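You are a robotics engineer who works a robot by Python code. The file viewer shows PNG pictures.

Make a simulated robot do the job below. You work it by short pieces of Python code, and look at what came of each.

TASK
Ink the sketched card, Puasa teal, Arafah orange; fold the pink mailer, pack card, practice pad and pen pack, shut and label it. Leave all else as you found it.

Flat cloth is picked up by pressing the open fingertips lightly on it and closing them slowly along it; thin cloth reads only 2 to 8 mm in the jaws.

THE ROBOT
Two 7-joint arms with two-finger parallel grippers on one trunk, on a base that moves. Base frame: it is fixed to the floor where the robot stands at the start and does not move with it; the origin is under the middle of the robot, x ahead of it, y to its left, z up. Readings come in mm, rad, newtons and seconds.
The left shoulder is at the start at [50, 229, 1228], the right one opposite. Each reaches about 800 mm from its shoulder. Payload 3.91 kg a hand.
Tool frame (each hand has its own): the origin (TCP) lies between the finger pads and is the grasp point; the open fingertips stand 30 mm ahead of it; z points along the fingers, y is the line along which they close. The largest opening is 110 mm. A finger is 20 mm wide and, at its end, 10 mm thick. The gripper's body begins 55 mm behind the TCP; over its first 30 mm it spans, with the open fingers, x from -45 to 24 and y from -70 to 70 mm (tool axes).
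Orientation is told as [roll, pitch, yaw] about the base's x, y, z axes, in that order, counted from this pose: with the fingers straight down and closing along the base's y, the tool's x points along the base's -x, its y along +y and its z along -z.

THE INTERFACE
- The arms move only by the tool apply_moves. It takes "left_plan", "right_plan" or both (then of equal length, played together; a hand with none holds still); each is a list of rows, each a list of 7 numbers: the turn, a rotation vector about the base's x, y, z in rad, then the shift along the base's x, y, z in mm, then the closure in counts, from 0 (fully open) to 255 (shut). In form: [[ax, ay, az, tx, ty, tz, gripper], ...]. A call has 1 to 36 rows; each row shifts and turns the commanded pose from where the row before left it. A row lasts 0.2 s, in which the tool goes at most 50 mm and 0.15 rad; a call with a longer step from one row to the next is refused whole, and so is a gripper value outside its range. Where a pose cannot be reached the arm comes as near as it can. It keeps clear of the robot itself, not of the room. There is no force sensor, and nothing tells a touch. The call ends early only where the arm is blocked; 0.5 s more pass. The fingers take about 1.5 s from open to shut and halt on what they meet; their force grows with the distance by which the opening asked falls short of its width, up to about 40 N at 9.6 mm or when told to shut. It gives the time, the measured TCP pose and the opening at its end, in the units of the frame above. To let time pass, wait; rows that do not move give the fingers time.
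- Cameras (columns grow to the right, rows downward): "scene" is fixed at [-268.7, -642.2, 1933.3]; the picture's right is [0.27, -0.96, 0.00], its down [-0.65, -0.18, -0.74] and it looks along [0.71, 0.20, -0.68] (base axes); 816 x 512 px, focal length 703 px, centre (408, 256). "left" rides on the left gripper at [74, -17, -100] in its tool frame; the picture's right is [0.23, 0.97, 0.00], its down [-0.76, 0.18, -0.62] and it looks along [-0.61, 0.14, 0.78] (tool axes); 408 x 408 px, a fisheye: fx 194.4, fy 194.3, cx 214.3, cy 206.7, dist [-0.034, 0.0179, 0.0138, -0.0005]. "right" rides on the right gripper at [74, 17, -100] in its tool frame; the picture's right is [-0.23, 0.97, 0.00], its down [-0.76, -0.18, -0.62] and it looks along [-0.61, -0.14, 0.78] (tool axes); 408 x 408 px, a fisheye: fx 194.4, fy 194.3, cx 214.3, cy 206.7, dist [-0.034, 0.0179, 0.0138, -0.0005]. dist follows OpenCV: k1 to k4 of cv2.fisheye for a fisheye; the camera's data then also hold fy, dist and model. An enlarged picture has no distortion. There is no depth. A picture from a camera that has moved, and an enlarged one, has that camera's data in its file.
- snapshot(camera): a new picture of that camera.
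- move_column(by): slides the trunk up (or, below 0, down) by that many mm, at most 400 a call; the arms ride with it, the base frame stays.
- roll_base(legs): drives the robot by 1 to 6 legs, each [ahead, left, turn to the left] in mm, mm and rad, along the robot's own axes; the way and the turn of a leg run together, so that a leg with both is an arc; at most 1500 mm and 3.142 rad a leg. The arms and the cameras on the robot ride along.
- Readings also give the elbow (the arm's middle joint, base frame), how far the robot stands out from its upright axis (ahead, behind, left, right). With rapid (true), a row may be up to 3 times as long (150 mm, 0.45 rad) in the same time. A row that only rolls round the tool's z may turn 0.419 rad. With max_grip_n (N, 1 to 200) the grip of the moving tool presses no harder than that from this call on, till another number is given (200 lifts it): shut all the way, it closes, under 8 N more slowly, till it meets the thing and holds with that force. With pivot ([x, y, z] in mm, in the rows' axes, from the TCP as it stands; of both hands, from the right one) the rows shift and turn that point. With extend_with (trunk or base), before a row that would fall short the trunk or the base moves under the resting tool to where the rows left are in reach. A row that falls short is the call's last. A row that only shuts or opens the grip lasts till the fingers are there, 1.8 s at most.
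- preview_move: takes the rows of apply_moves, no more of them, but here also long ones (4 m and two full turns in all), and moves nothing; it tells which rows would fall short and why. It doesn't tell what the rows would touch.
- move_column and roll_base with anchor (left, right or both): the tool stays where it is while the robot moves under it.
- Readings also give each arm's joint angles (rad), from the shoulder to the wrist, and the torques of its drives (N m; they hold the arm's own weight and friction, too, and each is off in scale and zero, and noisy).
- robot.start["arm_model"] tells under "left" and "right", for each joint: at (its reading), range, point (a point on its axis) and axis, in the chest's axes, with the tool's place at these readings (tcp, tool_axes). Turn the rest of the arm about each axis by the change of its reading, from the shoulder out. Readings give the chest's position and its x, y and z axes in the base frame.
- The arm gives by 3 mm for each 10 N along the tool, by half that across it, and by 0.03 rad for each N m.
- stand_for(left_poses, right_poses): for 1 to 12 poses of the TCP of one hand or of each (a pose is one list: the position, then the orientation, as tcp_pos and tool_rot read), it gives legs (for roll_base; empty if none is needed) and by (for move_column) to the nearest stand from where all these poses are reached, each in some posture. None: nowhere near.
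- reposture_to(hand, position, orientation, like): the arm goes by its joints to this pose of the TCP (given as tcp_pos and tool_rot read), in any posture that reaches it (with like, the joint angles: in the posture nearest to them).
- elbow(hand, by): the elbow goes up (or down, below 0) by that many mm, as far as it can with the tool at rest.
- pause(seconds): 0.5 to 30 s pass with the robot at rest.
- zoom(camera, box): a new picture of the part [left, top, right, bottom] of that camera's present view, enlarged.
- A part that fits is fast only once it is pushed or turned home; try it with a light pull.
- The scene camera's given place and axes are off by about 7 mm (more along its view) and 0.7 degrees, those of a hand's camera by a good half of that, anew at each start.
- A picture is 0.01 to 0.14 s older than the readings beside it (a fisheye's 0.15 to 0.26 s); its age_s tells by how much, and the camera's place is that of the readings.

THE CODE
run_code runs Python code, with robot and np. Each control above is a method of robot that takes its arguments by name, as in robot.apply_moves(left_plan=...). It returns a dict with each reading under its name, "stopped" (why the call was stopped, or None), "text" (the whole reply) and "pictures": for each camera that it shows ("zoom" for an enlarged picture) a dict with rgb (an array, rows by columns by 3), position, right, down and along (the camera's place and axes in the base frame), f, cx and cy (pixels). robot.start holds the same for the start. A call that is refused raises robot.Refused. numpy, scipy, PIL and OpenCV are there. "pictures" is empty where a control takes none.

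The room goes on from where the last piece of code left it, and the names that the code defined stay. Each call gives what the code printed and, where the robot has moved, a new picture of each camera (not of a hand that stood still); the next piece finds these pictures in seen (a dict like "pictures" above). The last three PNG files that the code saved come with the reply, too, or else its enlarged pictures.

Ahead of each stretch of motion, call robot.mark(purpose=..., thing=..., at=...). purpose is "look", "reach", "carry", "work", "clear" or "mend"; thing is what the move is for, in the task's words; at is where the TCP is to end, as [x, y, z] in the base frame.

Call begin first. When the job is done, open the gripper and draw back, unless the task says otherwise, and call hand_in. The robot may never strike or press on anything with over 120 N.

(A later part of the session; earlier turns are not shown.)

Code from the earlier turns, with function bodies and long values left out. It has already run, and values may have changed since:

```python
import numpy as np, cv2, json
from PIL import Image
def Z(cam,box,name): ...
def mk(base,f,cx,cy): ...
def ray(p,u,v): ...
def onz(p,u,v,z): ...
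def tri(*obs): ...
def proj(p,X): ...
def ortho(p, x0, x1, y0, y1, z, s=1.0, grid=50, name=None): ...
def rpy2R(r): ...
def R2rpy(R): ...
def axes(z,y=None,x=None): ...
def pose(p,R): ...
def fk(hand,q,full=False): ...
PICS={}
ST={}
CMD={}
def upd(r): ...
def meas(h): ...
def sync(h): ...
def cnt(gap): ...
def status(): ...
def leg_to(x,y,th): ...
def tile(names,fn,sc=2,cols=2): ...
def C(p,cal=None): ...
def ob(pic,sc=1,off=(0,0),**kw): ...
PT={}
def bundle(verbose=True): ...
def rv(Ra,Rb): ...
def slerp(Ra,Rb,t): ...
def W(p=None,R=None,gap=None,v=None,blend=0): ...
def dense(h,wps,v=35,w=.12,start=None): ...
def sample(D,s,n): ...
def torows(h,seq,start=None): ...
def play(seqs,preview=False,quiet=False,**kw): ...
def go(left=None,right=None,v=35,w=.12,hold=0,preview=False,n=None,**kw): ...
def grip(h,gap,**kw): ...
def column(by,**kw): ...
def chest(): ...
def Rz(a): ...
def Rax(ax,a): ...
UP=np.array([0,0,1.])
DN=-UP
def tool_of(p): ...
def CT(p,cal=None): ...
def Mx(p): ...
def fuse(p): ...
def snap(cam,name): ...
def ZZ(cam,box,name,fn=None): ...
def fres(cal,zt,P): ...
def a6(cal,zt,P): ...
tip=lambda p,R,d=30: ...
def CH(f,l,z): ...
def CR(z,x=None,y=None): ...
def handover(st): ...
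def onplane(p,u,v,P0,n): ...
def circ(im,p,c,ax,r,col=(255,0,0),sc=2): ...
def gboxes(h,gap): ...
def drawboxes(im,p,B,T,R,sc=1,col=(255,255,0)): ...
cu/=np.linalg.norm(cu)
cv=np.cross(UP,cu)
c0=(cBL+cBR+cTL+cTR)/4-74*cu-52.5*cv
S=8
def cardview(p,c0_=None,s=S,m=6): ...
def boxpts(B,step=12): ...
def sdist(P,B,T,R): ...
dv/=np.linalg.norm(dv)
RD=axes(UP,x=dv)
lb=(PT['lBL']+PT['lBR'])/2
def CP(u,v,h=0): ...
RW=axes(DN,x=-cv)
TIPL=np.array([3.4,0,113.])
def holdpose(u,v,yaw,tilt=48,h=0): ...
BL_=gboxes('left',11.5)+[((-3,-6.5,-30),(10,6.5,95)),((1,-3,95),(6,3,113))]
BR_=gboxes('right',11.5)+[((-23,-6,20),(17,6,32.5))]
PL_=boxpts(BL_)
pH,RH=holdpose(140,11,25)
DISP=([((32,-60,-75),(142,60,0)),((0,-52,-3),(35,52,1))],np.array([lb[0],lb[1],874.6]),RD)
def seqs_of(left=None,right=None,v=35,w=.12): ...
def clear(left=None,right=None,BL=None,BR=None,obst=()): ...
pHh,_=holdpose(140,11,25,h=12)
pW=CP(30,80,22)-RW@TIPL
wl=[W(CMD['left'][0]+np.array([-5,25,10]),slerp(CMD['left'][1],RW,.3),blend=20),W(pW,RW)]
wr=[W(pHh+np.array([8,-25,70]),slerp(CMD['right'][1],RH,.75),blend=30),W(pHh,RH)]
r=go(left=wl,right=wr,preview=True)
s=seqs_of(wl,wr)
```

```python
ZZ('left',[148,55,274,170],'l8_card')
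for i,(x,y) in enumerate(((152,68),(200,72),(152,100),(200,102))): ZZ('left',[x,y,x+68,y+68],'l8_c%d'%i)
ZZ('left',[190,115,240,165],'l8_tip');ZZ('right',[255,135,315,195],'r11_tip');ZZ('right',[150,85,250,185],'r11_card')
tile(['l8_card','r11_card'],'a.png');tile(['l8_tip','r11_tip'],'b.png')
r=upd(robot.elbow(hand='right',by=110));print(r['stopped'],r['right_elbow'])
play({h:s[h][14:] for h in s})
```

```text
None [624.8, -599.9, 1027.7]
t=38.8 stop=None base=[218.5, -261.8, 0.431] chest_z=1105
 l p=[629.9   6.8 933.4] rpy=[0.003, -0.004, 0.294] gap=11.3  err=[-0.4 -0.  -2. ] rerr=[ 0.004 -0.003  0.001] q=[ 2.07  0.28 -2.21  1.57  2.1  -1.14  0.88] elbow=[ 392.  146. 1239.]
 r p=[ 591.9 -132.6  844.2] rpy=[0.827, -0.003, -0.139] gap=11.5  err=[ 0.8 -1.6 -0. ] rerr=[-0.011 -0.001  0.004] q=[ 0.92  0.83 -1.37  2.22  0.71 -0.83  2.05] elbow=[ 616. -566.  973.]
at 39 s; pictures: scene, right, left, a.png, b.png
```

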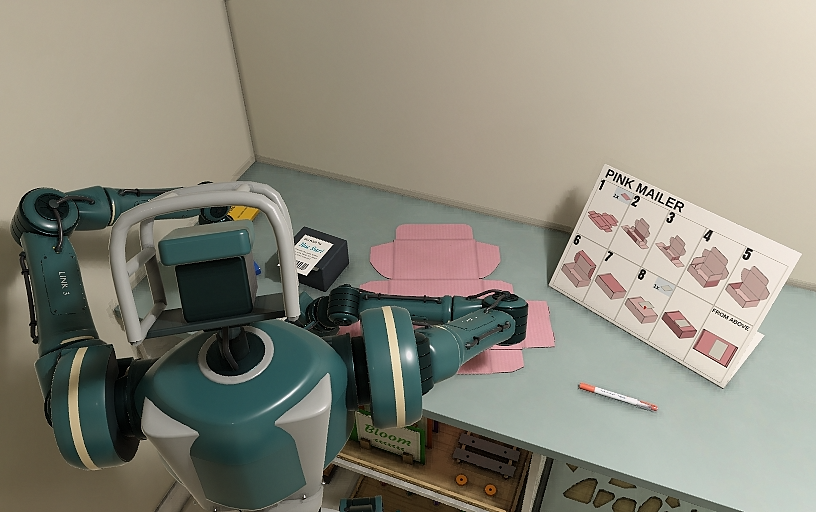

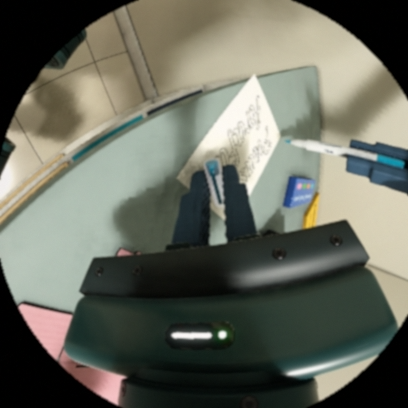

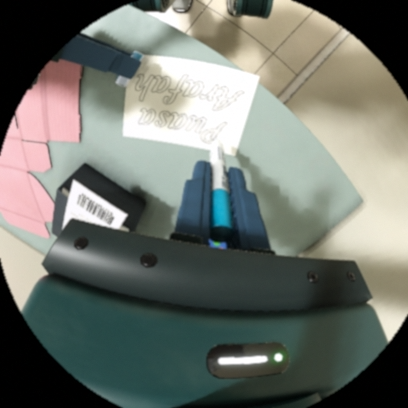

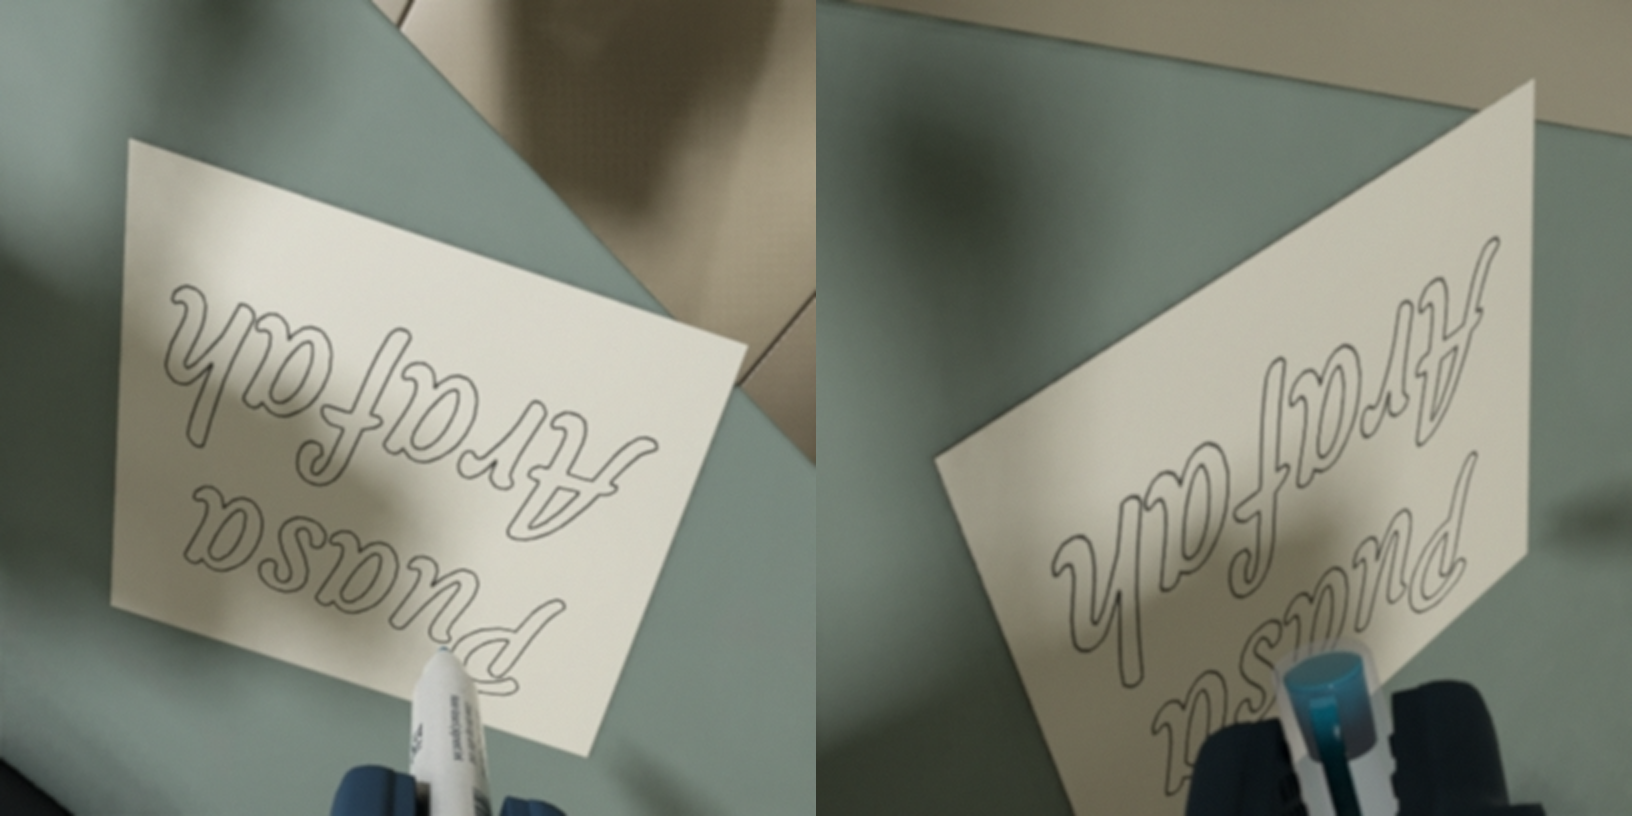

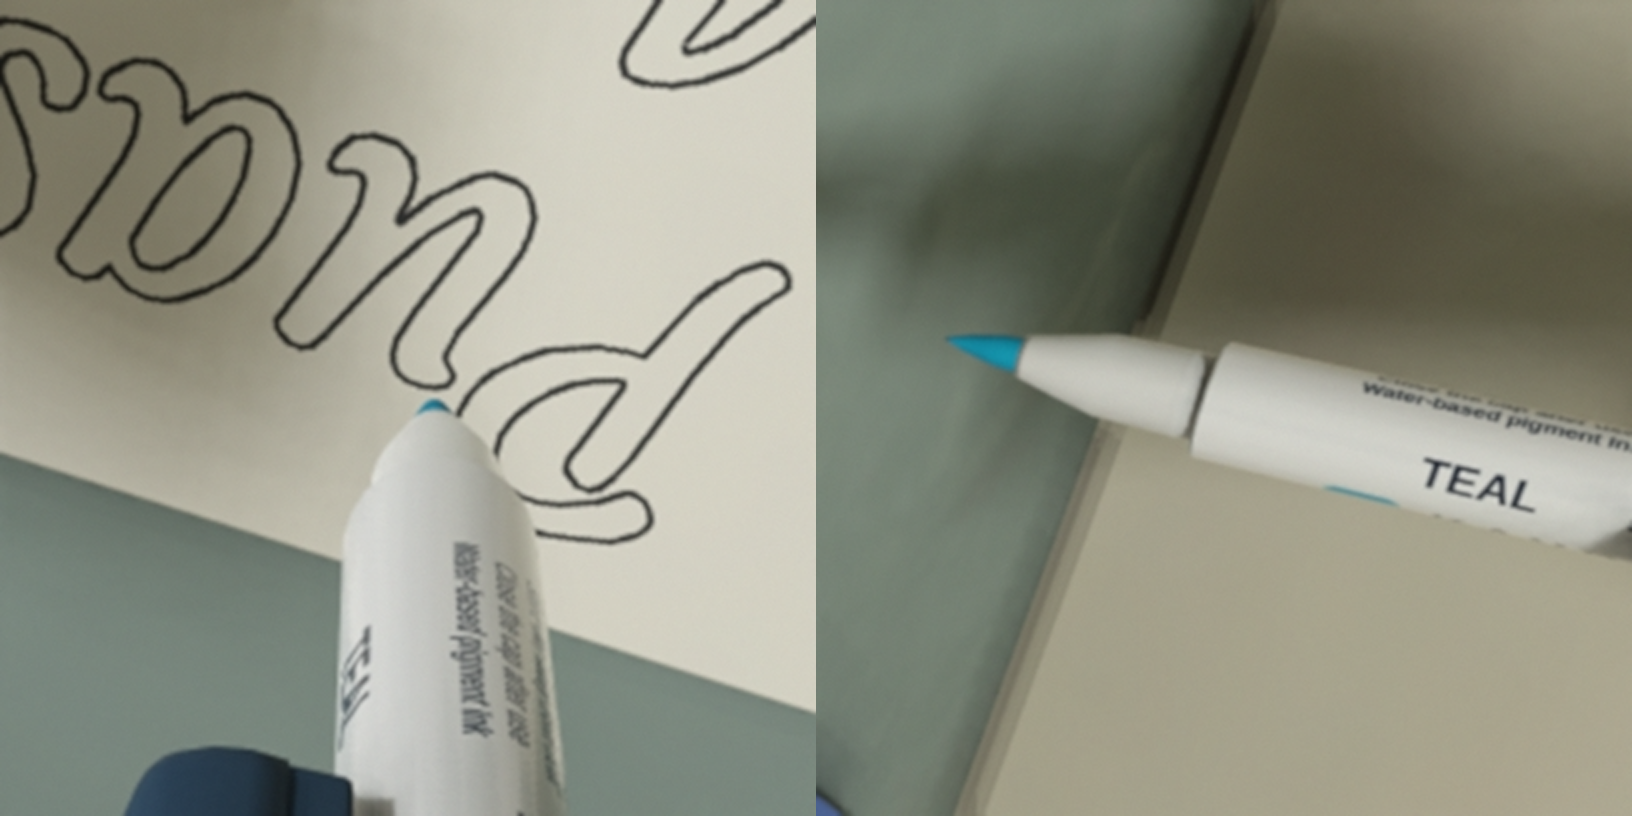

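```python
ZZ('left',[115,45,265,175],'l9_card');ZZ('left',[190,115,240,165],'l9_tip');ZZ('right',[265,118,315,168],'r12_tip');ZZ('right',[172,68,290,190],'r12_card')
tq0=np.array(ST['right_joint torques'])
pH,RH=holdpose(140,11,25,h=-3)
robot.mark(purpose='work',thing='sketched card (hold it down)',at=[float(x) for x in pH])
go(right=W(pH,v=3.5))
print(tq0,ST['right_joint torques'])
ZZ('left',[95,35,165,105],'l10_hold');ZZ('right',[165,130,275,240],'r13_cap')
tile(['l9_tip','r12_tip'],'a.png');tile(['l9_card','r12_card'],'b.png');tile(['l10_hold','r13_cap'],'c.png')
```

```text
t=40.3 stop=None base=[218.5, -261.8, 0.431] chest_z=1105
 l p=[629.6   6.6 933.8] rpy=[0.003, -0.004, 0.294] gap=11.3  err=[-0.7 -0.2 -1.6] rerr=[ 0.004 -0.003  0.001] q=[ 2.07  0.28 -2.21  1.57  2.1  -1.14  0.88] elbow=[ 392.  146. 1239.]
 r p=[ 592.6 -134.   833. ] rpy=[0.835, -0.005, -0.14] gap=11.5  err=[ 1.5 -3.   3.8] rerr=[-0.003 -0.005  0.003] q=[ 0.89  0.83 -1.38  2.21  0.68 -0.8   2.04] elbow=[ 609. -569.  971.]
[ 7.71  0.91  7.98  2.84 -0.37  0.76  0.1 ] [5.33, 1.84, 4.17, 1.63, 0.21, -0.06, 0.0]
at 40 s; pictures: scene, right, a.png, b.png, c.png
```

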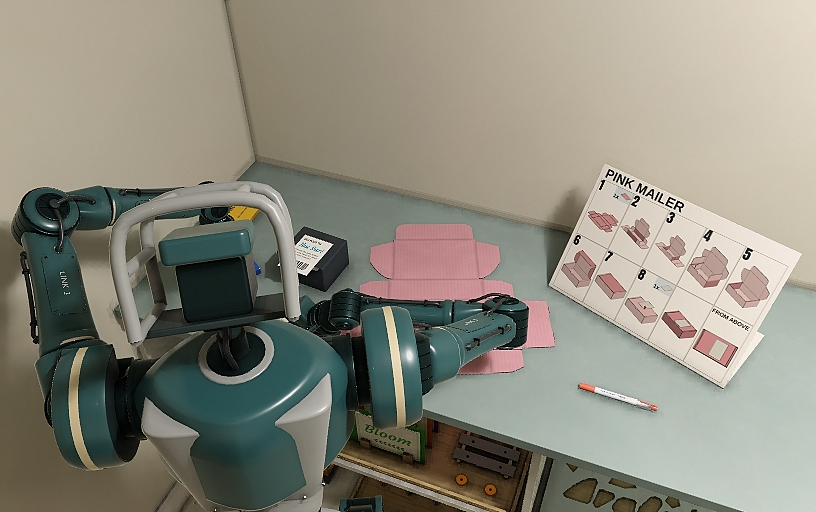

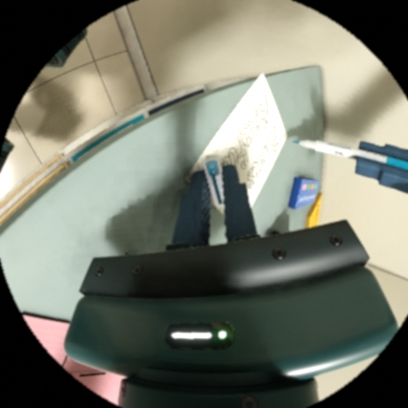

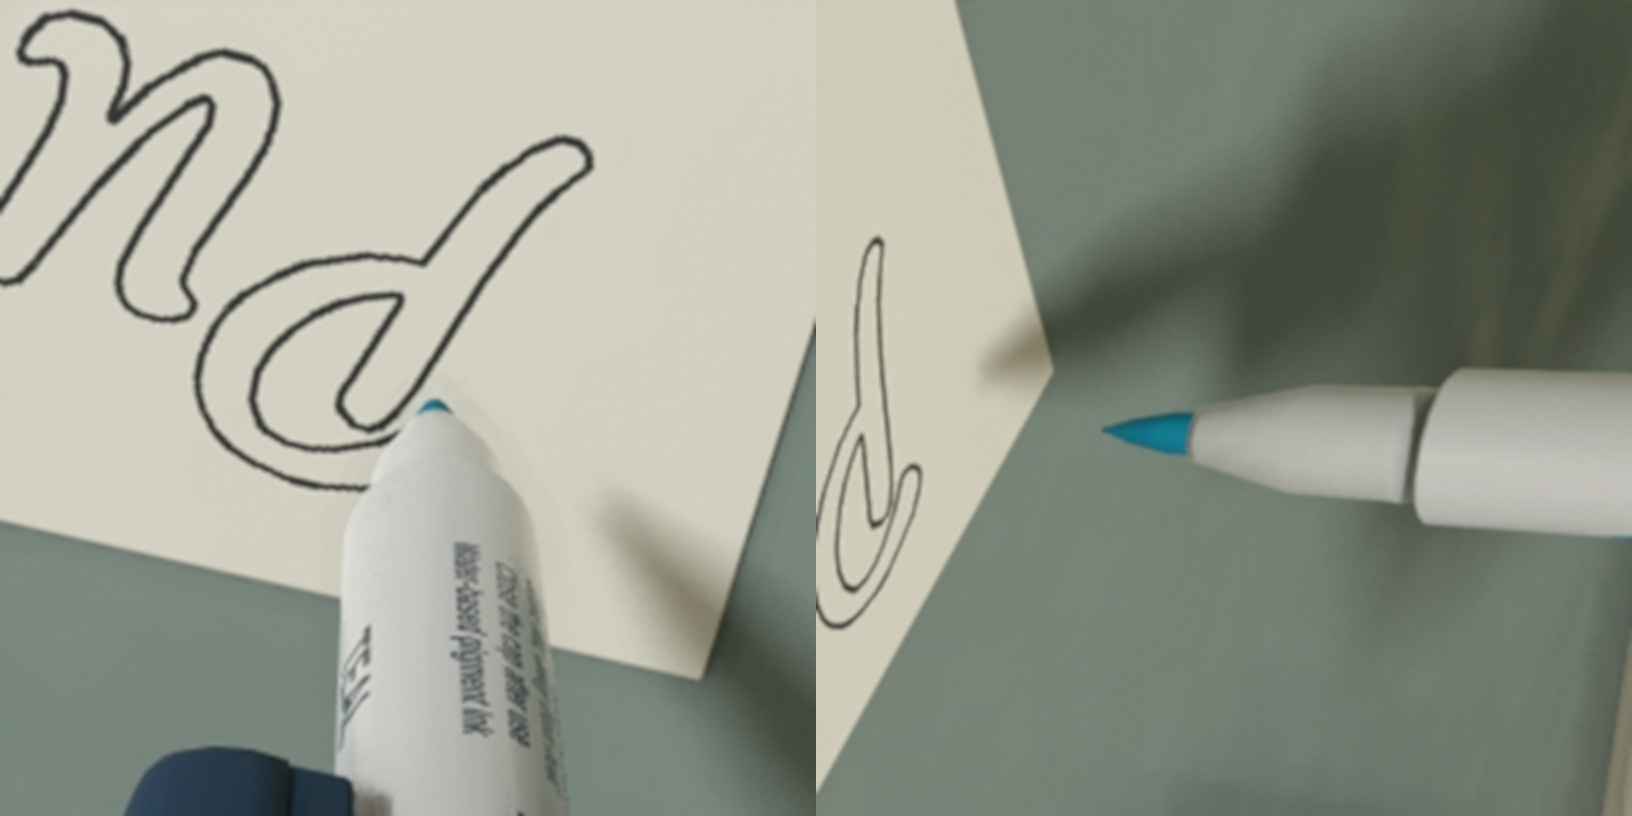

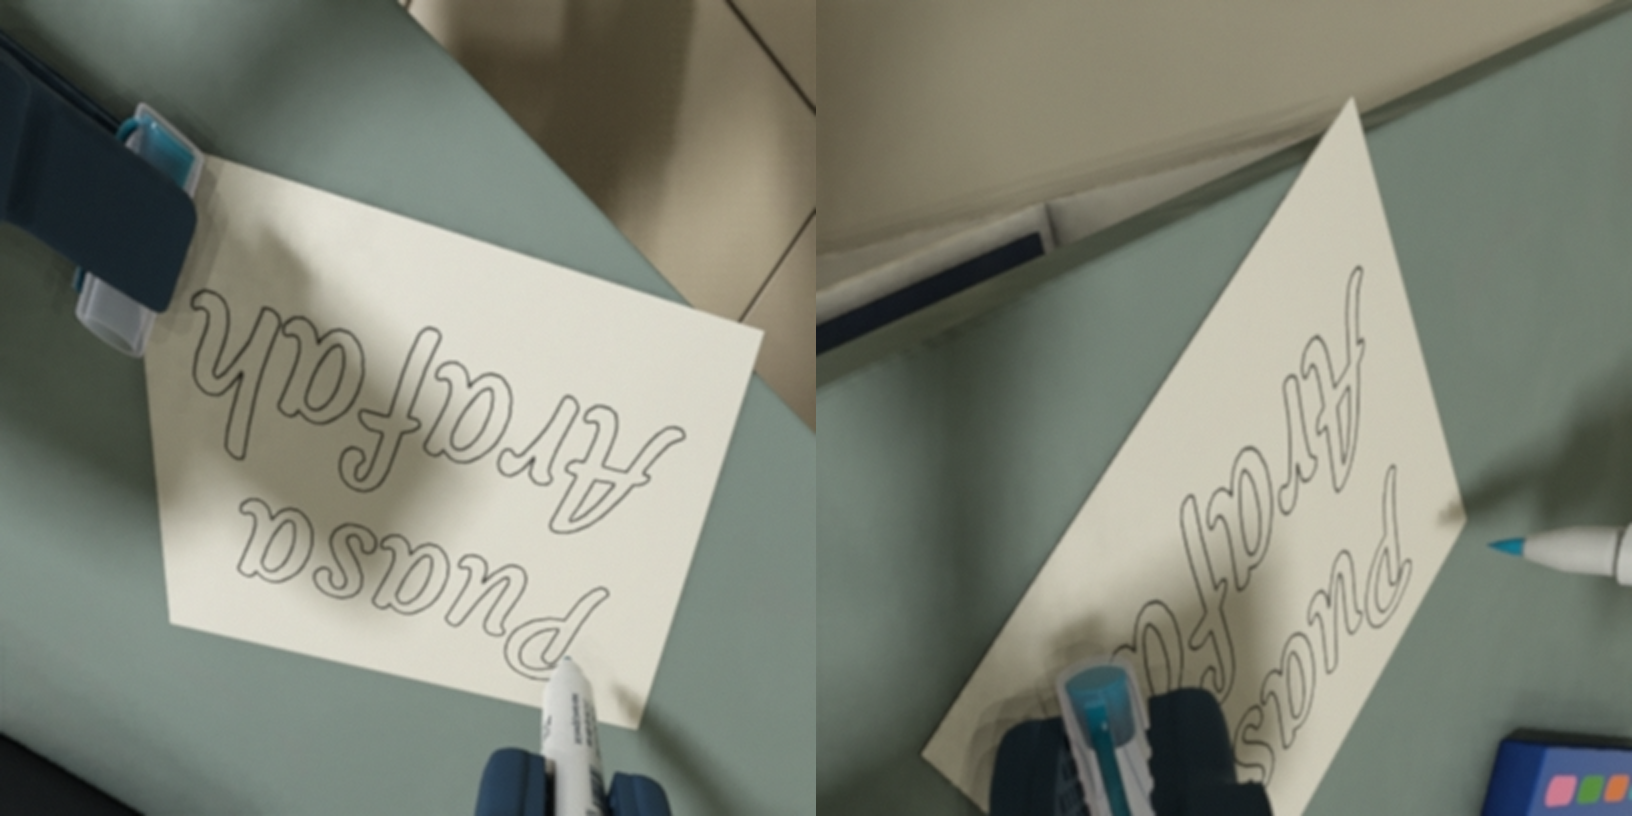

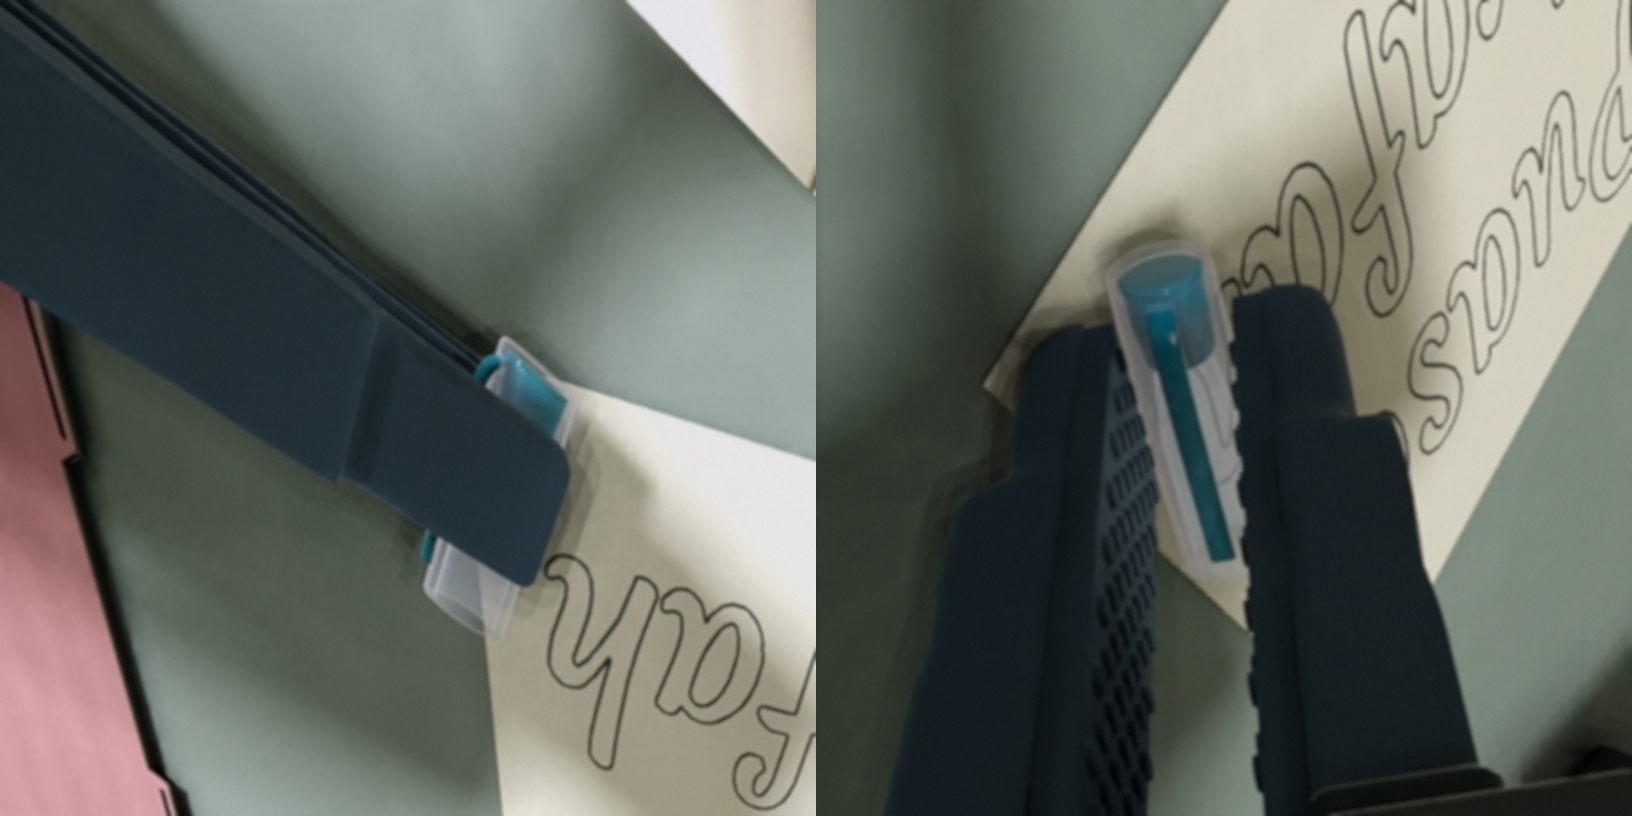

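```python
from scipy import ndimage as ndi
M_=6
def uv2px(u,v): return (np.asarray(u)+M_)*S-.5,(105+M_-np.asarray(v))*S-.5
def px2uv(c,r): return (np.asarray(c)+.5)/S-M_,105+M_-(np.asarray(r)+.5)/S
HH,WW=(105+2*M_)*S,(148+2*M_)*S
GU,GV=px2uv(*np.meshgrid(np.arange(WW),np.arange(HH)))
def rect(p,H=None):
    # H maps card (u,v) to the nominal plane coordinates in which this picture shows it
    U,V=GU,GV
    if H is not None:
        w=H[2,0]*U+H[2,1]*V+H[2,2];U,V=(H[0,0]*GU+H[0,1]*GV+H[0,2])/w,(H[1,0]*GU+H[1,1]*GV+H[1,2])/w
    X=c0+U[...,None]*cu+V[...,None]*cv
    uv=proj(p,X.reshape(-1,3)).reshape(HH,WW,2).astype(np.float32)-.5
    h,w=p['rgb'].shape[:2];ok=(uv[...,0]>2)&(uv[...,0]<w-3)&(uv[...,1]>2)&(uv[...,1]<h-3)
    return cv2.remap(np.ascontiguousarray(p['rgb']),uv[...,0],uv[...,1],cv2.INTER_CUBIC,borderMode=cv2.BORDER_REPLICATE),ok
def edges_H(im):
    g=cv2.GaussianBlur(im[...,0].astype(np.float32),(0,0),2);L=[]
    for horiz,pos,sg in((1,0,1),(1,105,-1),(0,0,1),(0,148,-1)):
        P=[]
        for t in np.arange(6,142 if horiz else 99,1.):
            d=np.arange(-4,4,.05);u,v=(np.full_like(d,t),pos+d) if horiz else (pos+d,np.full_like(d,t))
            c,r=uv2px(u,v);pr=np.gradient(ndi.map_coordinates(g,[r,c],order=1))*sg;i=np.argmax(pr)
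            w=np.clip(pr-pr[i]*.5,0,None);P.append((t,pos+(w*d).sum()/max(w.sum(),1e-9)))
        P=np.array(P);k=np.ones(len(P),bool)
        for _ in range(5):
            f=np.polyfit(P[k,0],P[k,1],1);e=P[:,1]-np.polyval(f,P[:,0]);k=np.abs(e)<max(.12,2*np.median(np.abs(e)))
        L.append(np.array([f[0],-1,f[1]]) if horiz else np.array([-1,f[0],f[1]]))
    cs=[np.cross(L[a],L[b]) for a,b in((0,2),(0,3),(1,3),(1,2))];cs=np.array([c[:2]/c[2] for c in cs])
    return cv2.getPerspectiveTransform(np.float32([[0,0],[148,0],[148,105],[0,105]]),np.float32(cs)),cs
def dark(im):
    g=im.astype(np.float32).mean(2);bg=cv2.GaussianBlur(cv2.dilate(g,np.ones((15,15),np.uint8)),(0,0),3)
    return np.clip(1-g/np.maximum(bg,1),0,1)
H8,cs=edges_H(rect(C('l8_card'))[0]);print(cs)
print(edges_H(rect(C('l7_card'))[0])[1])
acc=np.zeros((HH,WW));wt=np.zeros((HH,WW))
for n,w in(('l8_card',.02),('l8_c0',1),('l8_c1',1),('l8_c2',1),('l8_c3',1)):
    im,ok=rect(C(n),H8);acc+=dark(im)*ok*w;wt+=ok*w
TPL=(acc/np.maximum(wt,1e-6)).astype(np.float32)
Image.fromarray(np.uint8(255-np.clip(TPL*400,0,255))).save('a.png')
```

```text
[[ -0.9538  -0.1092]
 [147.1489   0.3745]
 [146.934  105.6766]
 [ -1.4014 105.2357]]
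[[ -1.7144  -0.3782]
 [146.7677  -0.1443]
 [146.717  105.3381]
 [ -1.9032 105.2796]]
at 40 s; pictures: a.png
```

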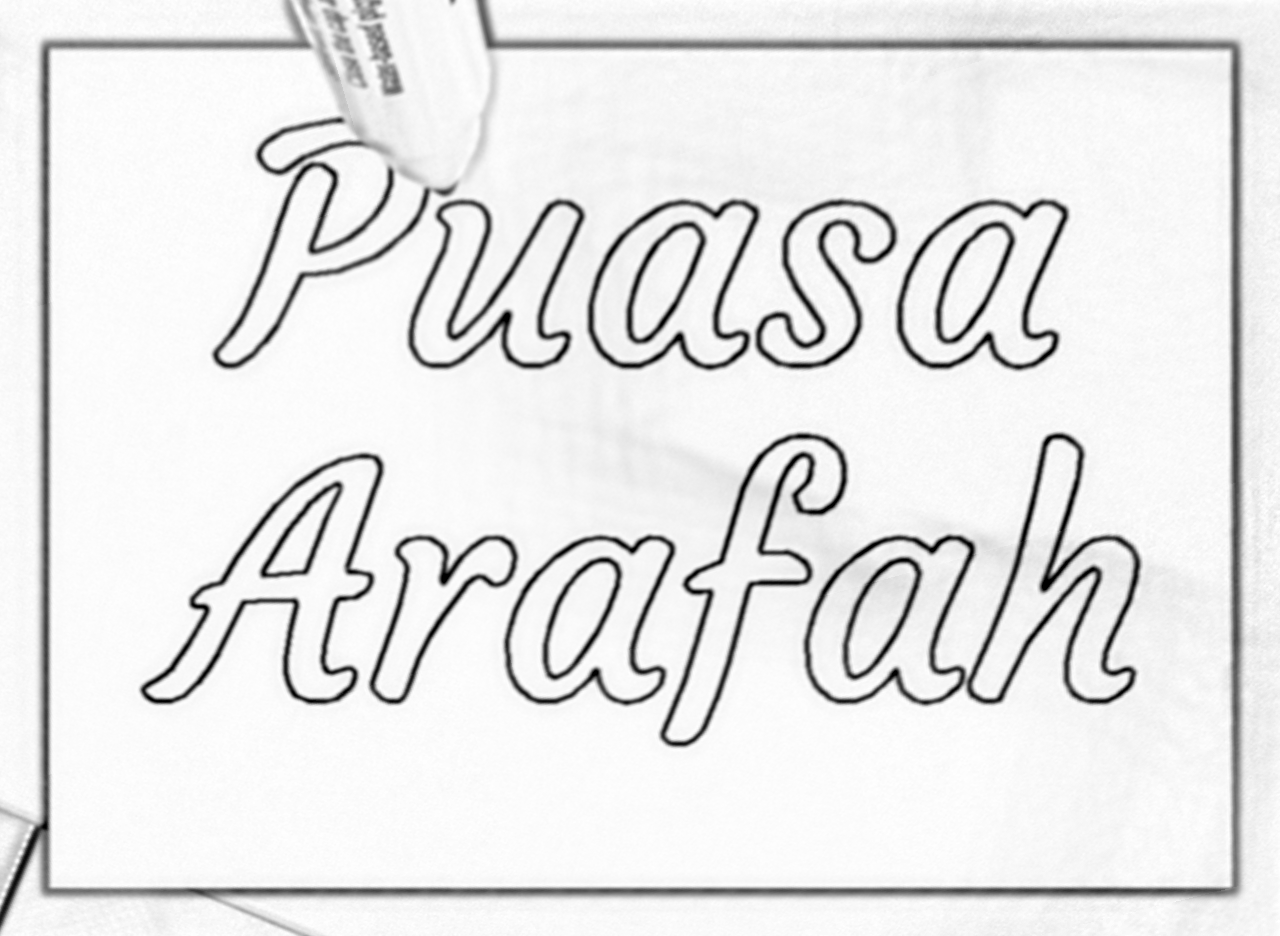

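```python
H7,_=edges_H(rect(C('l7_card'))[0]);H9,cs9=edges_H(rect(C('l9_card'))[0]);print(cs9)
def poly(pts):
    m=np.zeros((HH,WW),np.uint8);cv2.fillPoly(m,[np.int32(np.stack(uv2px(*np.array(pts,float).T),1))],1);return m>0
d7=dark(rect(C('l7_card'),H7)[0]);im9,ok9=rect(C('l9_tip'),H9);d9=dark(im9)
m8=poly([(27,112),(35,96),(37,92.5),(42,88.5),(47,85.6),(52,85.8),(58,95),(58,112)])
TP=TPL.copy();TP[m8]=d7[m8]*1.7
m9=m8&ok9&(GU>37)&(GV<99);TP[m9]=d9[m9]*.9
TPL2=TP.copy();TPL2[~poly([(3,3),(145,3),(145,102),(3,102)])]=0
Image.fromarray(np.uint8(255-np.clip(np.hstack([TP[:450,:640],d9[:450,:640]])*400,0,255))).save('a.png')
g=cv2.GaussianBlur(TPL2,(0,0),1)
lab,n=ndi.label(g<.2)
seeds={'P':(29,79),'u':(45,73),'a':(70,70),'s':(98,72),'a2':(109,71),'A':(33,33),'r':(45,30),'a3':(60,30),'f':(83,30),'a4':(97,30),'h':(125,48)}
ids={k:lab[tuple(int(round(float(x))) for x in uv2px(*v)[::-1])] for k,v in seeds.items()};print(ids)
near=ndi.distance_transform_edt(lab==0,return_distances=False,return_indices=True);full=lab[near[0],near[1]]
LET={k:full==i for k,i in ids.items()}
out=np.repeat(np.uint8(255-np.clip(TPL2*300,0,255))[...,None],3,2)
for k,m in LET.items(): out[m]=out[m]*np.array([.6,.9,1])
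Image.fromarray(out).save('b.png');print({k:m.sum()/64 for k,m in LET.items()})
```

```text
[[ -0.6992  -0.5008]
 [147.0534  -0.5129]
 [147.3188 104.3135]
 [ -0.7467 104.8858]]
{'P': np.int32(2), 'u': np.int32(1), 'a': np.int32(4), 's': np.int32(5), 'a2': np.int32(6), 'A': np.int32(11), 'r': np.int32(13), 'a3': np.int32(14), 'f': np.int32(9), 'a4': np.int32(15), 'h': np.int32(10)}
{'P': np.float64(268.59375), 'u': np.float64(15813.390625), 'a': np.float64(232.0), 's': np.float64(155.453125), 'a2': np.float64(232.03125), 'A': np.float64(317.5), 'r': np.float64(140.6875), 'a3': np.float64(230.359375), 'f': np.float64(245.59375), 'a4': np.float64(231.1875), 'h': np.float64(284.46875)}
at 40 s; pictures: a.png, b.png
```

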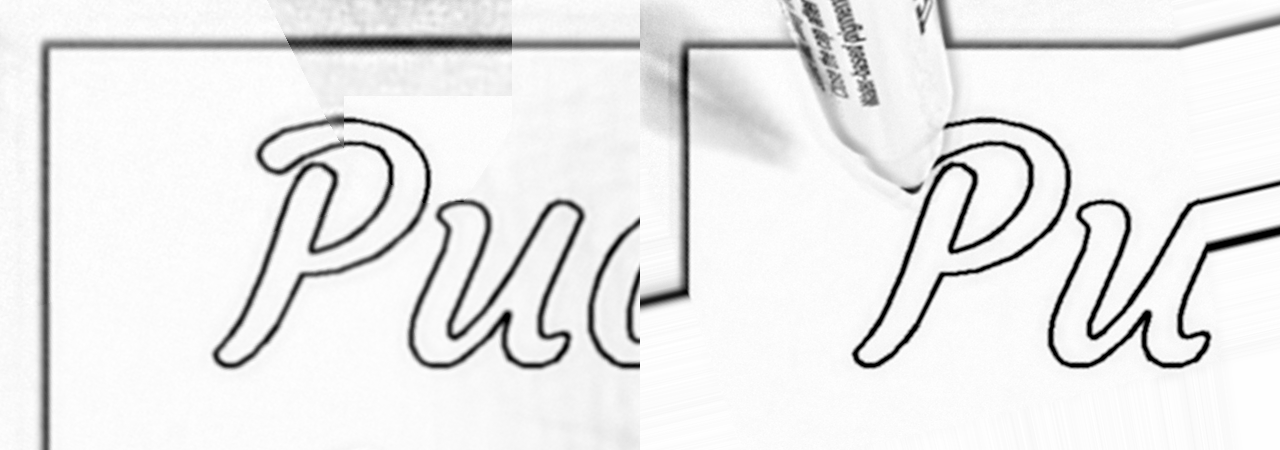

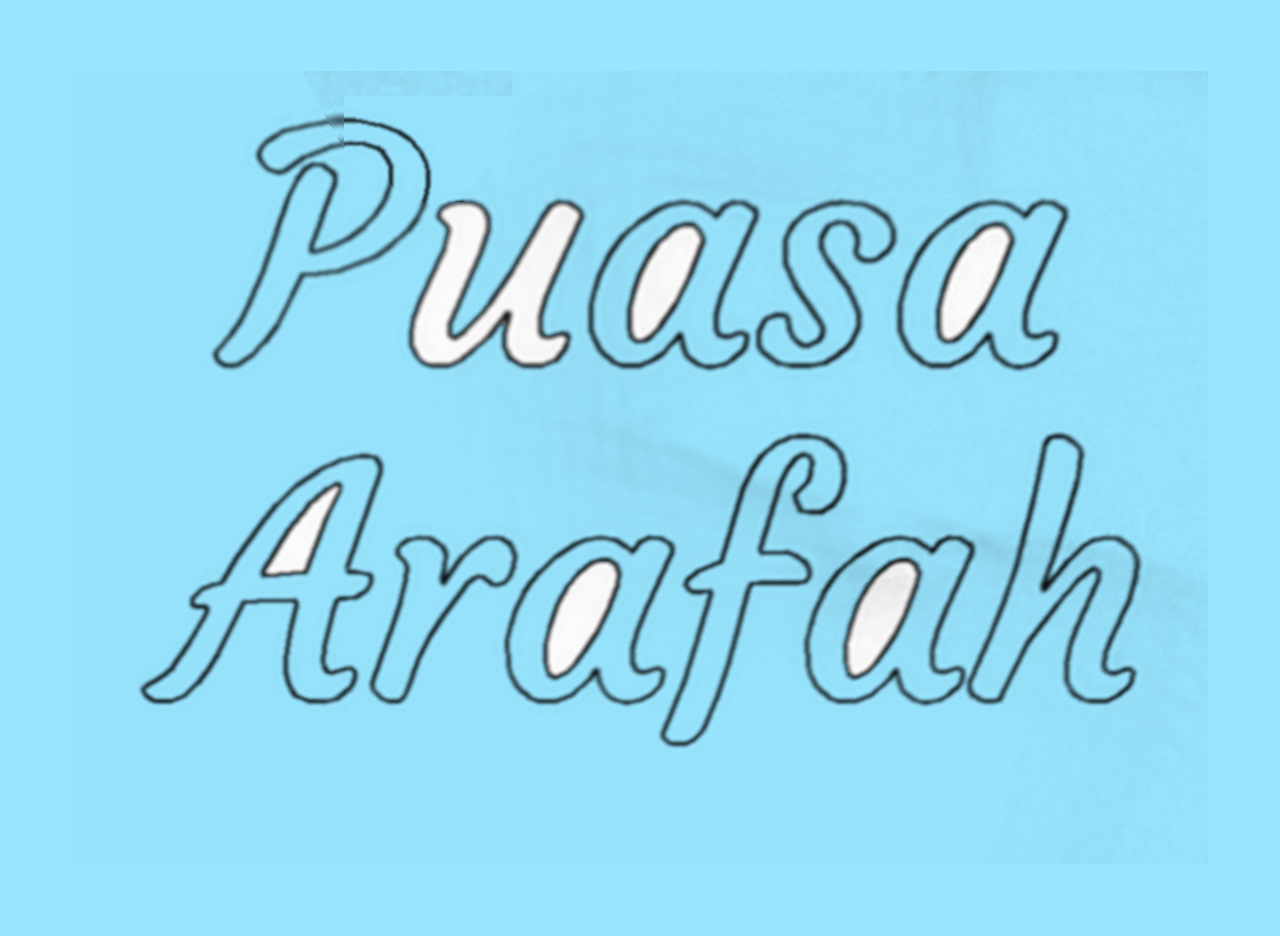

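```python
TP=TPL.copy();m9=m8&ok9&(GU>34.3)&(GV<99);TP[m9]=d9[m9]*.9;TP[(GV>98.5)]=0
TPL2=TP.copy();TPL2[~poly([(3,3),(145,3),(145,102),(3,102)])]=0;TPL2=np.clip(TPL2-.08,0,None)
g=cv2.GaussianBlur(TPL2,(0,0),1);lab,n=ndi.label(g<.13);seeds['u']=(49,73)
ids={k:lab[tuple(int(round(float(x))) for x in uv2px(*v)[::-1])] for k,v in seeds.items()}
near=ndi.distance_transform_edt(lab==0,return_distances=False,return_indices=True);full=lab[near[0],near[1]]
LET={k:full==i for k,i in ids.items()};print({k:round(m.sum()/64) for k,m in LET.items()})
SDF={k:cv2.GaussianBlur(((ndi.distance_transform_edt(m)-ndi.distance_transform_edt(~m))/S).astype(np.float32),(0,0),1.2) for k,m in LET.items()}
aS=[(720,226),(700,213),(665,217),(630,250),(610,300),(613,338),(633,354),(660,340),(690,305),(715,260),(740,217)]
aD=[(740,217),(722,255),(703,300),(698,335),(712,353),(737,345)]
sh=lambda L,dx,dy:[(x+dx,y+dy) for x,y in L]
RAW={'P1':('P',[(318,180),(305,220),(290,260),(268,305),(250,335),(230,354)]),
'P2':('P',[(275,157),(300,141),(345,131),(385,140),(408,170),(405,210),(375,243),(335,260),(305,263)]),
'u1':('u',[(452,213),(470,220),(460,255),(438,300),(430,335),(440,353),(462,345),(495,305),(525,275)]),
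'u2':('u',[(566,217),(548,255),(530,295),(523,330),(535,352),(558,345)]),
'a1':('a',aS[:-1]),'a2':('a',aD),
's1':('s',[(875,245),(877,225),(850,212),(818,218),(802,245),(815,280),(838,310),(838,340),(810,356),(780,348),(773,328)]),
'b1':('a2',sh(aS[:-1],309,0)),'b2':('a2',sh(aD,309,0)),
'A1':('A',[(360,470),(330,478),(290,510),(245,570),(215,615),(185,665),(157,689)]),
'A2':('A',[(362,472),(350,520),(330,575),(310,630),(306,670),(322,688),(345,680)]),
'A3':('A',[(205,597),(250,588),(300,586),(360,582)]),
'r1':('r',[(410,550),(427,555),(422,600),(405,650),(390,686)]),'r2':('r',[(422,620),(445,590),(475,555),(498,552),(497,571)]),
'c1':('a3',sh(aS[:-1],-84,336)),'c2':('a3',sh(aD,-84,336)),
'f1':('f',[(813,497),(830,478),(822,452),(800,445),(775,462),(755,505),(738,570),(718,640),(700,695),(680,729)]),'f2':('f',[(698,581),(740,570),(795,569)]),
'd1':('a4',sh(aS[:-1],215,336)),'d2':('a4',sh(aD,215,336)),
'h1':('h',[(1062,453),(1052,500),(1033,560),(1010,630),(987,685)]),'h2':('h',[(1022,618),(1050,590),(1080,557),(1108,553),(1120,575),(1105,620),(1087,665),(1098,688),(1124,680)])}
from scipy.interpolate import splprep,splev
def resamp(P,ds):
    P=np.array(P,float);s=np.r_[0,np.cumsum(np.linalg.norm(np.diff(P[:,:2],axis=0),axis=1))];t=np.linspace(0,s[-1],max(2,int(round(s[-1]/ds))+1))
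    return np.stack([np.interp(t,s,P[:,i]) for i in range(P.shape[1])],1)
def sdf(k,P): c,r=uv2px(P[:,0],P[:,1]);return ndi.map_coordinates(SDF[k],[r,c],order=1)
STK={}
for nm,(k,L) in RAW.items():
    P=np.stack(px2uv(*np.array(L,float).T),1);tck,_=splprep(P.T,s=0,k=min(3,len(P)-1));P=resamp(np.array(splev(np.linspace(0,1,200),tck)).T,.5);P0=P.copy()
    for it in range(4):
        T=np.gradient(P,axis=0);T/=np.linalg.norm(T,axis=1)[:,None];N=T[:,::-1]*[1,-1];ds=np.arange(-.8,.81,.05)
        sc_=np.stack([np.minimum(sdf(k,P+N*d),2.6)-.35*np.sum((P+N*d-P0)**2,1) for d in ds],1)
        P=P+N*ndi.gaussian_filter1d(ds[sc_.argmax(1)],2.5,mode='nearest')[:,None]*.8
    STK[nm]=np.c_[P,ndi.gaussian_filter1d(np.clip(sdf(k,P),1,2.5),1.5,mode='nearest')]
def paint(strokes,extra=0):
    m=np.zeros((HH,WW),np.uint8)
    for P in strokes:
        for u,v,r in resamp(P,.2):
            c,rw=uv2px(u,v);cv2.circle(m,(int(c*16),int(rw*16)),int((r+extra)*S*16),1,-1,8,4)
    return m>0
ALL=np.any(list(LET.values()),0);m=paint(STK.values())
print('cover',(m&ALL).sum()/ALL.sum(),'spill',(m&~ALL).sum()/ALL.sum())
out=np.repeat(np.uint8(255-np.clip(TPL2*400,0,255))[...,None],3,2);out[m]=out[m]*np.array([.6,.9,1])
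for P in STK.values(): cv2.polylines(out,[np.int32(np.stack(uv2px(P[:,0],P[:,1]),1))],False,(255,0,0),1)
Image.fromarray(out).save('a.png')
def inkmask(im):
    f=im.astype(np.float32);s=f.sum(2)+1
    return ((f[...,2]-f[...,0])/s>.06),((f[...,0]-f[...,2])/s>.16)&((f[...,0]-f[...,1])/s>.09)
def align(name,roi=None,rng=3.5,verbose=False):
    im,ok=rect(C(name));d=np.clip(dark(im)-.08,0,None);t,o=inkmask(im)
    ok=ok&~(cv2.dilate(np.uint8(t|o),np.ones((13,13),np.uint8))>0)&(cv2.GaussianBlur(im.astype(np.float32).mean(2),(0,0),6)>70)&poly([(4,4),(144,4),(144,101),(4,101)])
    if roi is not None: ok&=np.hypot(GU-roi[0],GV-roi[1])<roi[2]
    k=int(rng*S);a=np.float32(d*ok);b=cv2.copyMakeBorder(TPL2.astype(np.float32),k,k,k,k,cv2.BORDER_CONSTANT,value=0)
    cc=cv2.matchTemplate(b,a,cv2.TM_CCORR);r,c=np.unravel_index(cc.argmax(),cc.shape)
    f=lambda y:.5*(y[0]-y[2])/(y[0]-2*y[1]+y[2]) if len(y)==3 else 0
    dc=c-k+f(cc[r,max(c-1,0):c+2]);dr=r-k+f(cc[max(r-1,0):r+2,c])
    return np.array([dc/S,-dr/S])   # card coords = nominal coords + this
def tocard(X): X=np.array(X)-c0;return np.array([X@cu,X@cv,X[2]])
def tipray(name,uv,off):
    o,d=ray(C(name),*uv);Q=tocard(o+d*(c0[2]-o[2])/d[2]);dd=np.array([d@cu,d@cv,d[2]])
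    return Q[:2]+off,dd[:2]/dd[2]
def tip2(a,b):
    A=np.array([[1,0,-a[1][0]],[0,1,-a[1][1]],[1,0,-b[1][0]],[0,1,-b[1][1]]]);y=np.r_[a[0],b[0]]
    x=np.linalg.lstsq(A,y,rcond=None)[0];return x,np.abs(A@x-y).max()
oL=align('l9_tip');oR=align('r12_card',(35,75,35));print(oL,oR,align('l9_card'),align('r12_tip'))
X,e=tip2(tipray('l9_tip',(435/2,399/2),oL),tipray('r12_tip',((1101-816)/2,431/2),oR));print('tip',X,e,'cmd',tocard(CMD['left'][0]+RW@TIPL))
for a,ua,b,ub in(('l9_tip',(435/2,399/2),'r12_tip',((1101-816)/2,431/2)),('l8_tip',(435/2,399/2),'r11_tip',((946-816)/2,340/2))):
    X,e=tri((C(a),*ua),(C(b),*ub));print(PICS[a]['R'].T@(X-PICS[a]['T']),e)
```

```text
{'P': 268, 'u': 231, 'a': 232, 's': 156, 'a2': 232, 'A': 318, 'r': 141, 'a3': 230, 'f': 246, 'a4': 231, 'h': 285}
cover 0.9698691124951343 spill 0.004269657454262359
[0.6151 0.3509] [ 2.1402 -0.8137] [0.7289 0.45  ] [ 2.1234 -0.8258]
tip [30.5422 79.1543 24.1664] 0.0021944083276537185 cmd [30. 80. 22.]
[  4.3926  -0.0546 107.9615] [0.1, 0.1]
[  3.9847  -0.1587 108.6052] [0.1, 0.1]
at 40 s; pictures: a.png
```

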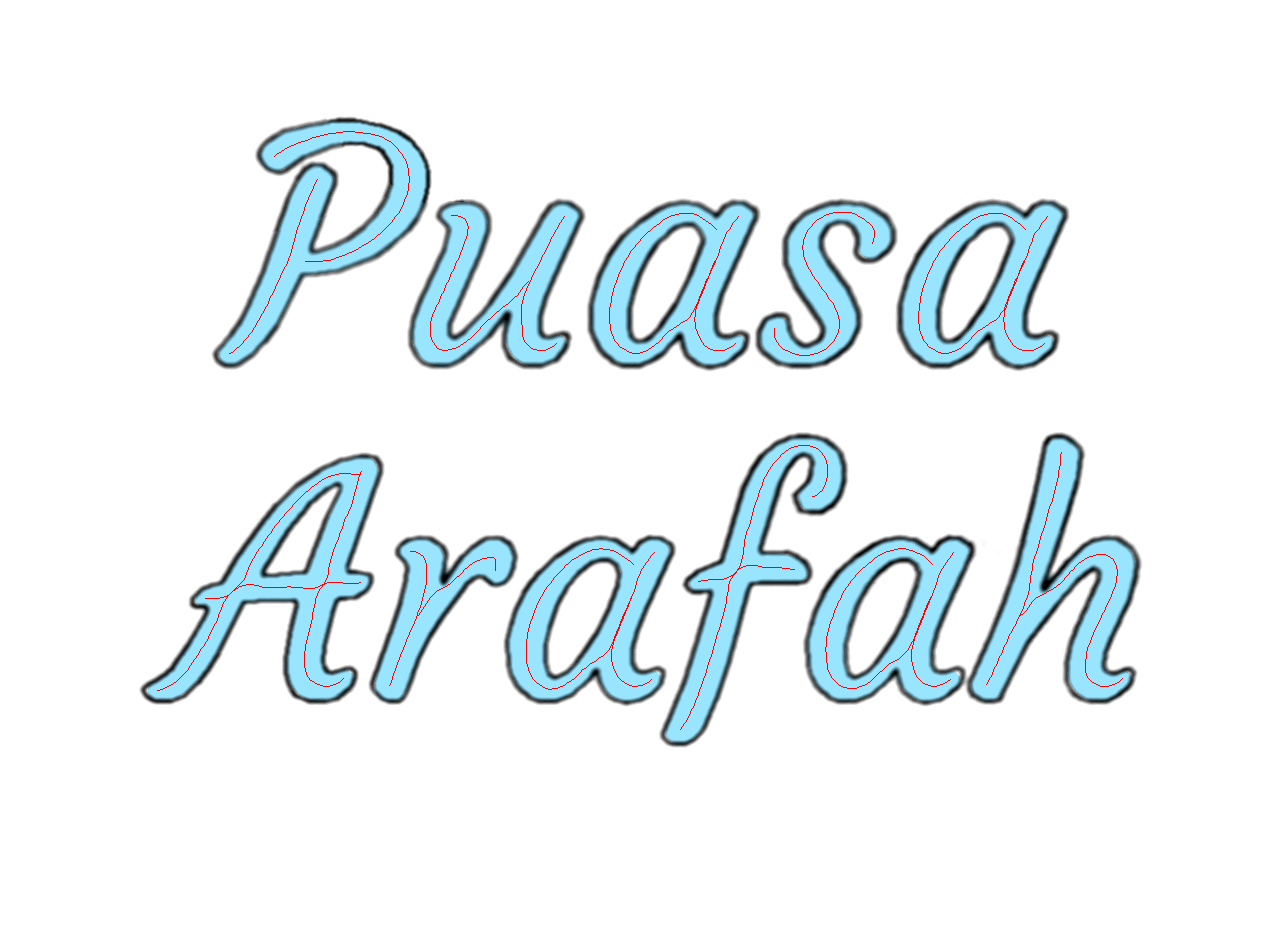

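```python
def camxy(name,uv): p=PICS[name];return np.array([(uv[0]-p['cx'])/p['f'],(uv[1]-p['cy'])/p['f']])
TIPXY=camxy('l9_tip',(435/2,399/2))
def fishpx(cam,X):
    p=snap(cam,'_f');return proj(C(p),X)[0]
def neck(name,uvh,oR,zr=(-2,22)):
    zs=np.arange(uvh[2]+zr[0],uvh[2]+zr[1],.05);p=C(name)
    uv=proj(p,np.array([CP(uvh[0]-oR[0],uvh[1]-oR[1],z) for z in zs]))-.5
    f=p['rgb'].astype(np.float32);ch=np.abs(f[...,2]-f[...,0])/(f.sum(2)+1)
    pr=ndi.map_coordinates(ch,[uv[:,1],uv[:,0]],order=1)
    hi=np.percentile(pr,85);lo=np.median(pr[-60:]);th=(hi+lo)/2
    i=np.where(pr>th)[0].max()
    return zs[i]+.05*(pr[i]-th)/(pr[i]-pr[min(i+1,len(pr)-1)]+1e-9)
LB=neck('r12_tip',X_:=np.array([30.54,79.15,24.17]),oR)-24.17;print('LB',LB)
OFF=np.array([30.54,79.15,24.17])-tocard(CMD['left'][0]+RW@TIPL)   # true tip = commanded tip + OFF
NM=[0];MEAS=[];ORIGHT=[None]
def cmdtip(): return tocard(CMD['left'][0]+RW@TIPL)+OFF
def measure(show=True,useR=True):
    NM[0]+=1;n='w%d'%NM[0];g=cmdtip()
    ZZ('left',[180,85,250,155],n+'L');oL=align(n+'L');p=PICS[n+'L']
    Q,d=tipray(n+'L',(TIPXY[0]*p['f']+p['cx'],TIPXY[1]*p['f']+p['cy']),oL)
    hk=(p['T']+p['R']@TIPT)[2]-c0[2];h=hk
    c=fishpx('right',CP(*g)+UP*4);ZZ('right',[c[0]-22,c[1]-22,c[0]+22,c[1]+22],n+'R')
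    if useR:
        for _ in range(3): h=neck(n+'R',np.r_[Q+d*h,h],ORIGHT[0])-LB
    X=np.r_[Q+d*h,h];MEAS.append((n,g,X,hk,dict(ST)))
    print(n,'aim',np.round(g,2),'seen',np.round(X,2),'err',np.round(X-g,2),'h by readings %.2f'%hk,'oL',np.round(oL,2),'rpy',ST['left_tool_rot'])
    if show: tile([n+'L',n+'R'],'a.png',sc=1.5)
    return X
TIPT=np.array([4.2,-.1,108.3])
def tipseq(pts): return [(CP(*(np.array(q)-OFF))-RW@TIPL,RW,255.) for q in pts]
def tipgo(pts,**kw): return play({'left':tipseq(pts)},quiet=True,**kw)
ZZ('right',[222,100,292,190],'rr');ORIGHT[0]=align('rr',(35,75,35));print(ORIGHT)
measure(False)
s0=STK['P1'][0];g=cmdtip()
robot.mark(purpose='work',thing='ink Puasa on the card with the teal pen',at=[float(x) for x in CP(s0[0],s0[1],0)-RW@TIPL])
tipgo([g+(np.r_[s0[:2],8]-g)*t for t in(.2,.5,.8,1)]+[np.r_[s0[:2],z] for z in(6,4.5,3.5,3)])
measure()
```

```text
LB 8.127456730604315
[array([ 1.8872, -0.3386])]
w1 aim [30.54 79.15 24.17] seen [30.3  79.78 24.47] err [-0.24  0.63  0.3 ] h by readings 25.11 oL [0.43 1.32] rpy [0.003, -0.004, 0.294]
w2 aim [33.7  88.47  3.  ] seen [34.07 89.27  3.56] err [0.37 0.8  0.56] h by readings 4.76 oL [0.65 1.19] rpy [0.003, -0.004, 0.294]
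at 42 s; pictures: scene, left, a.png
```

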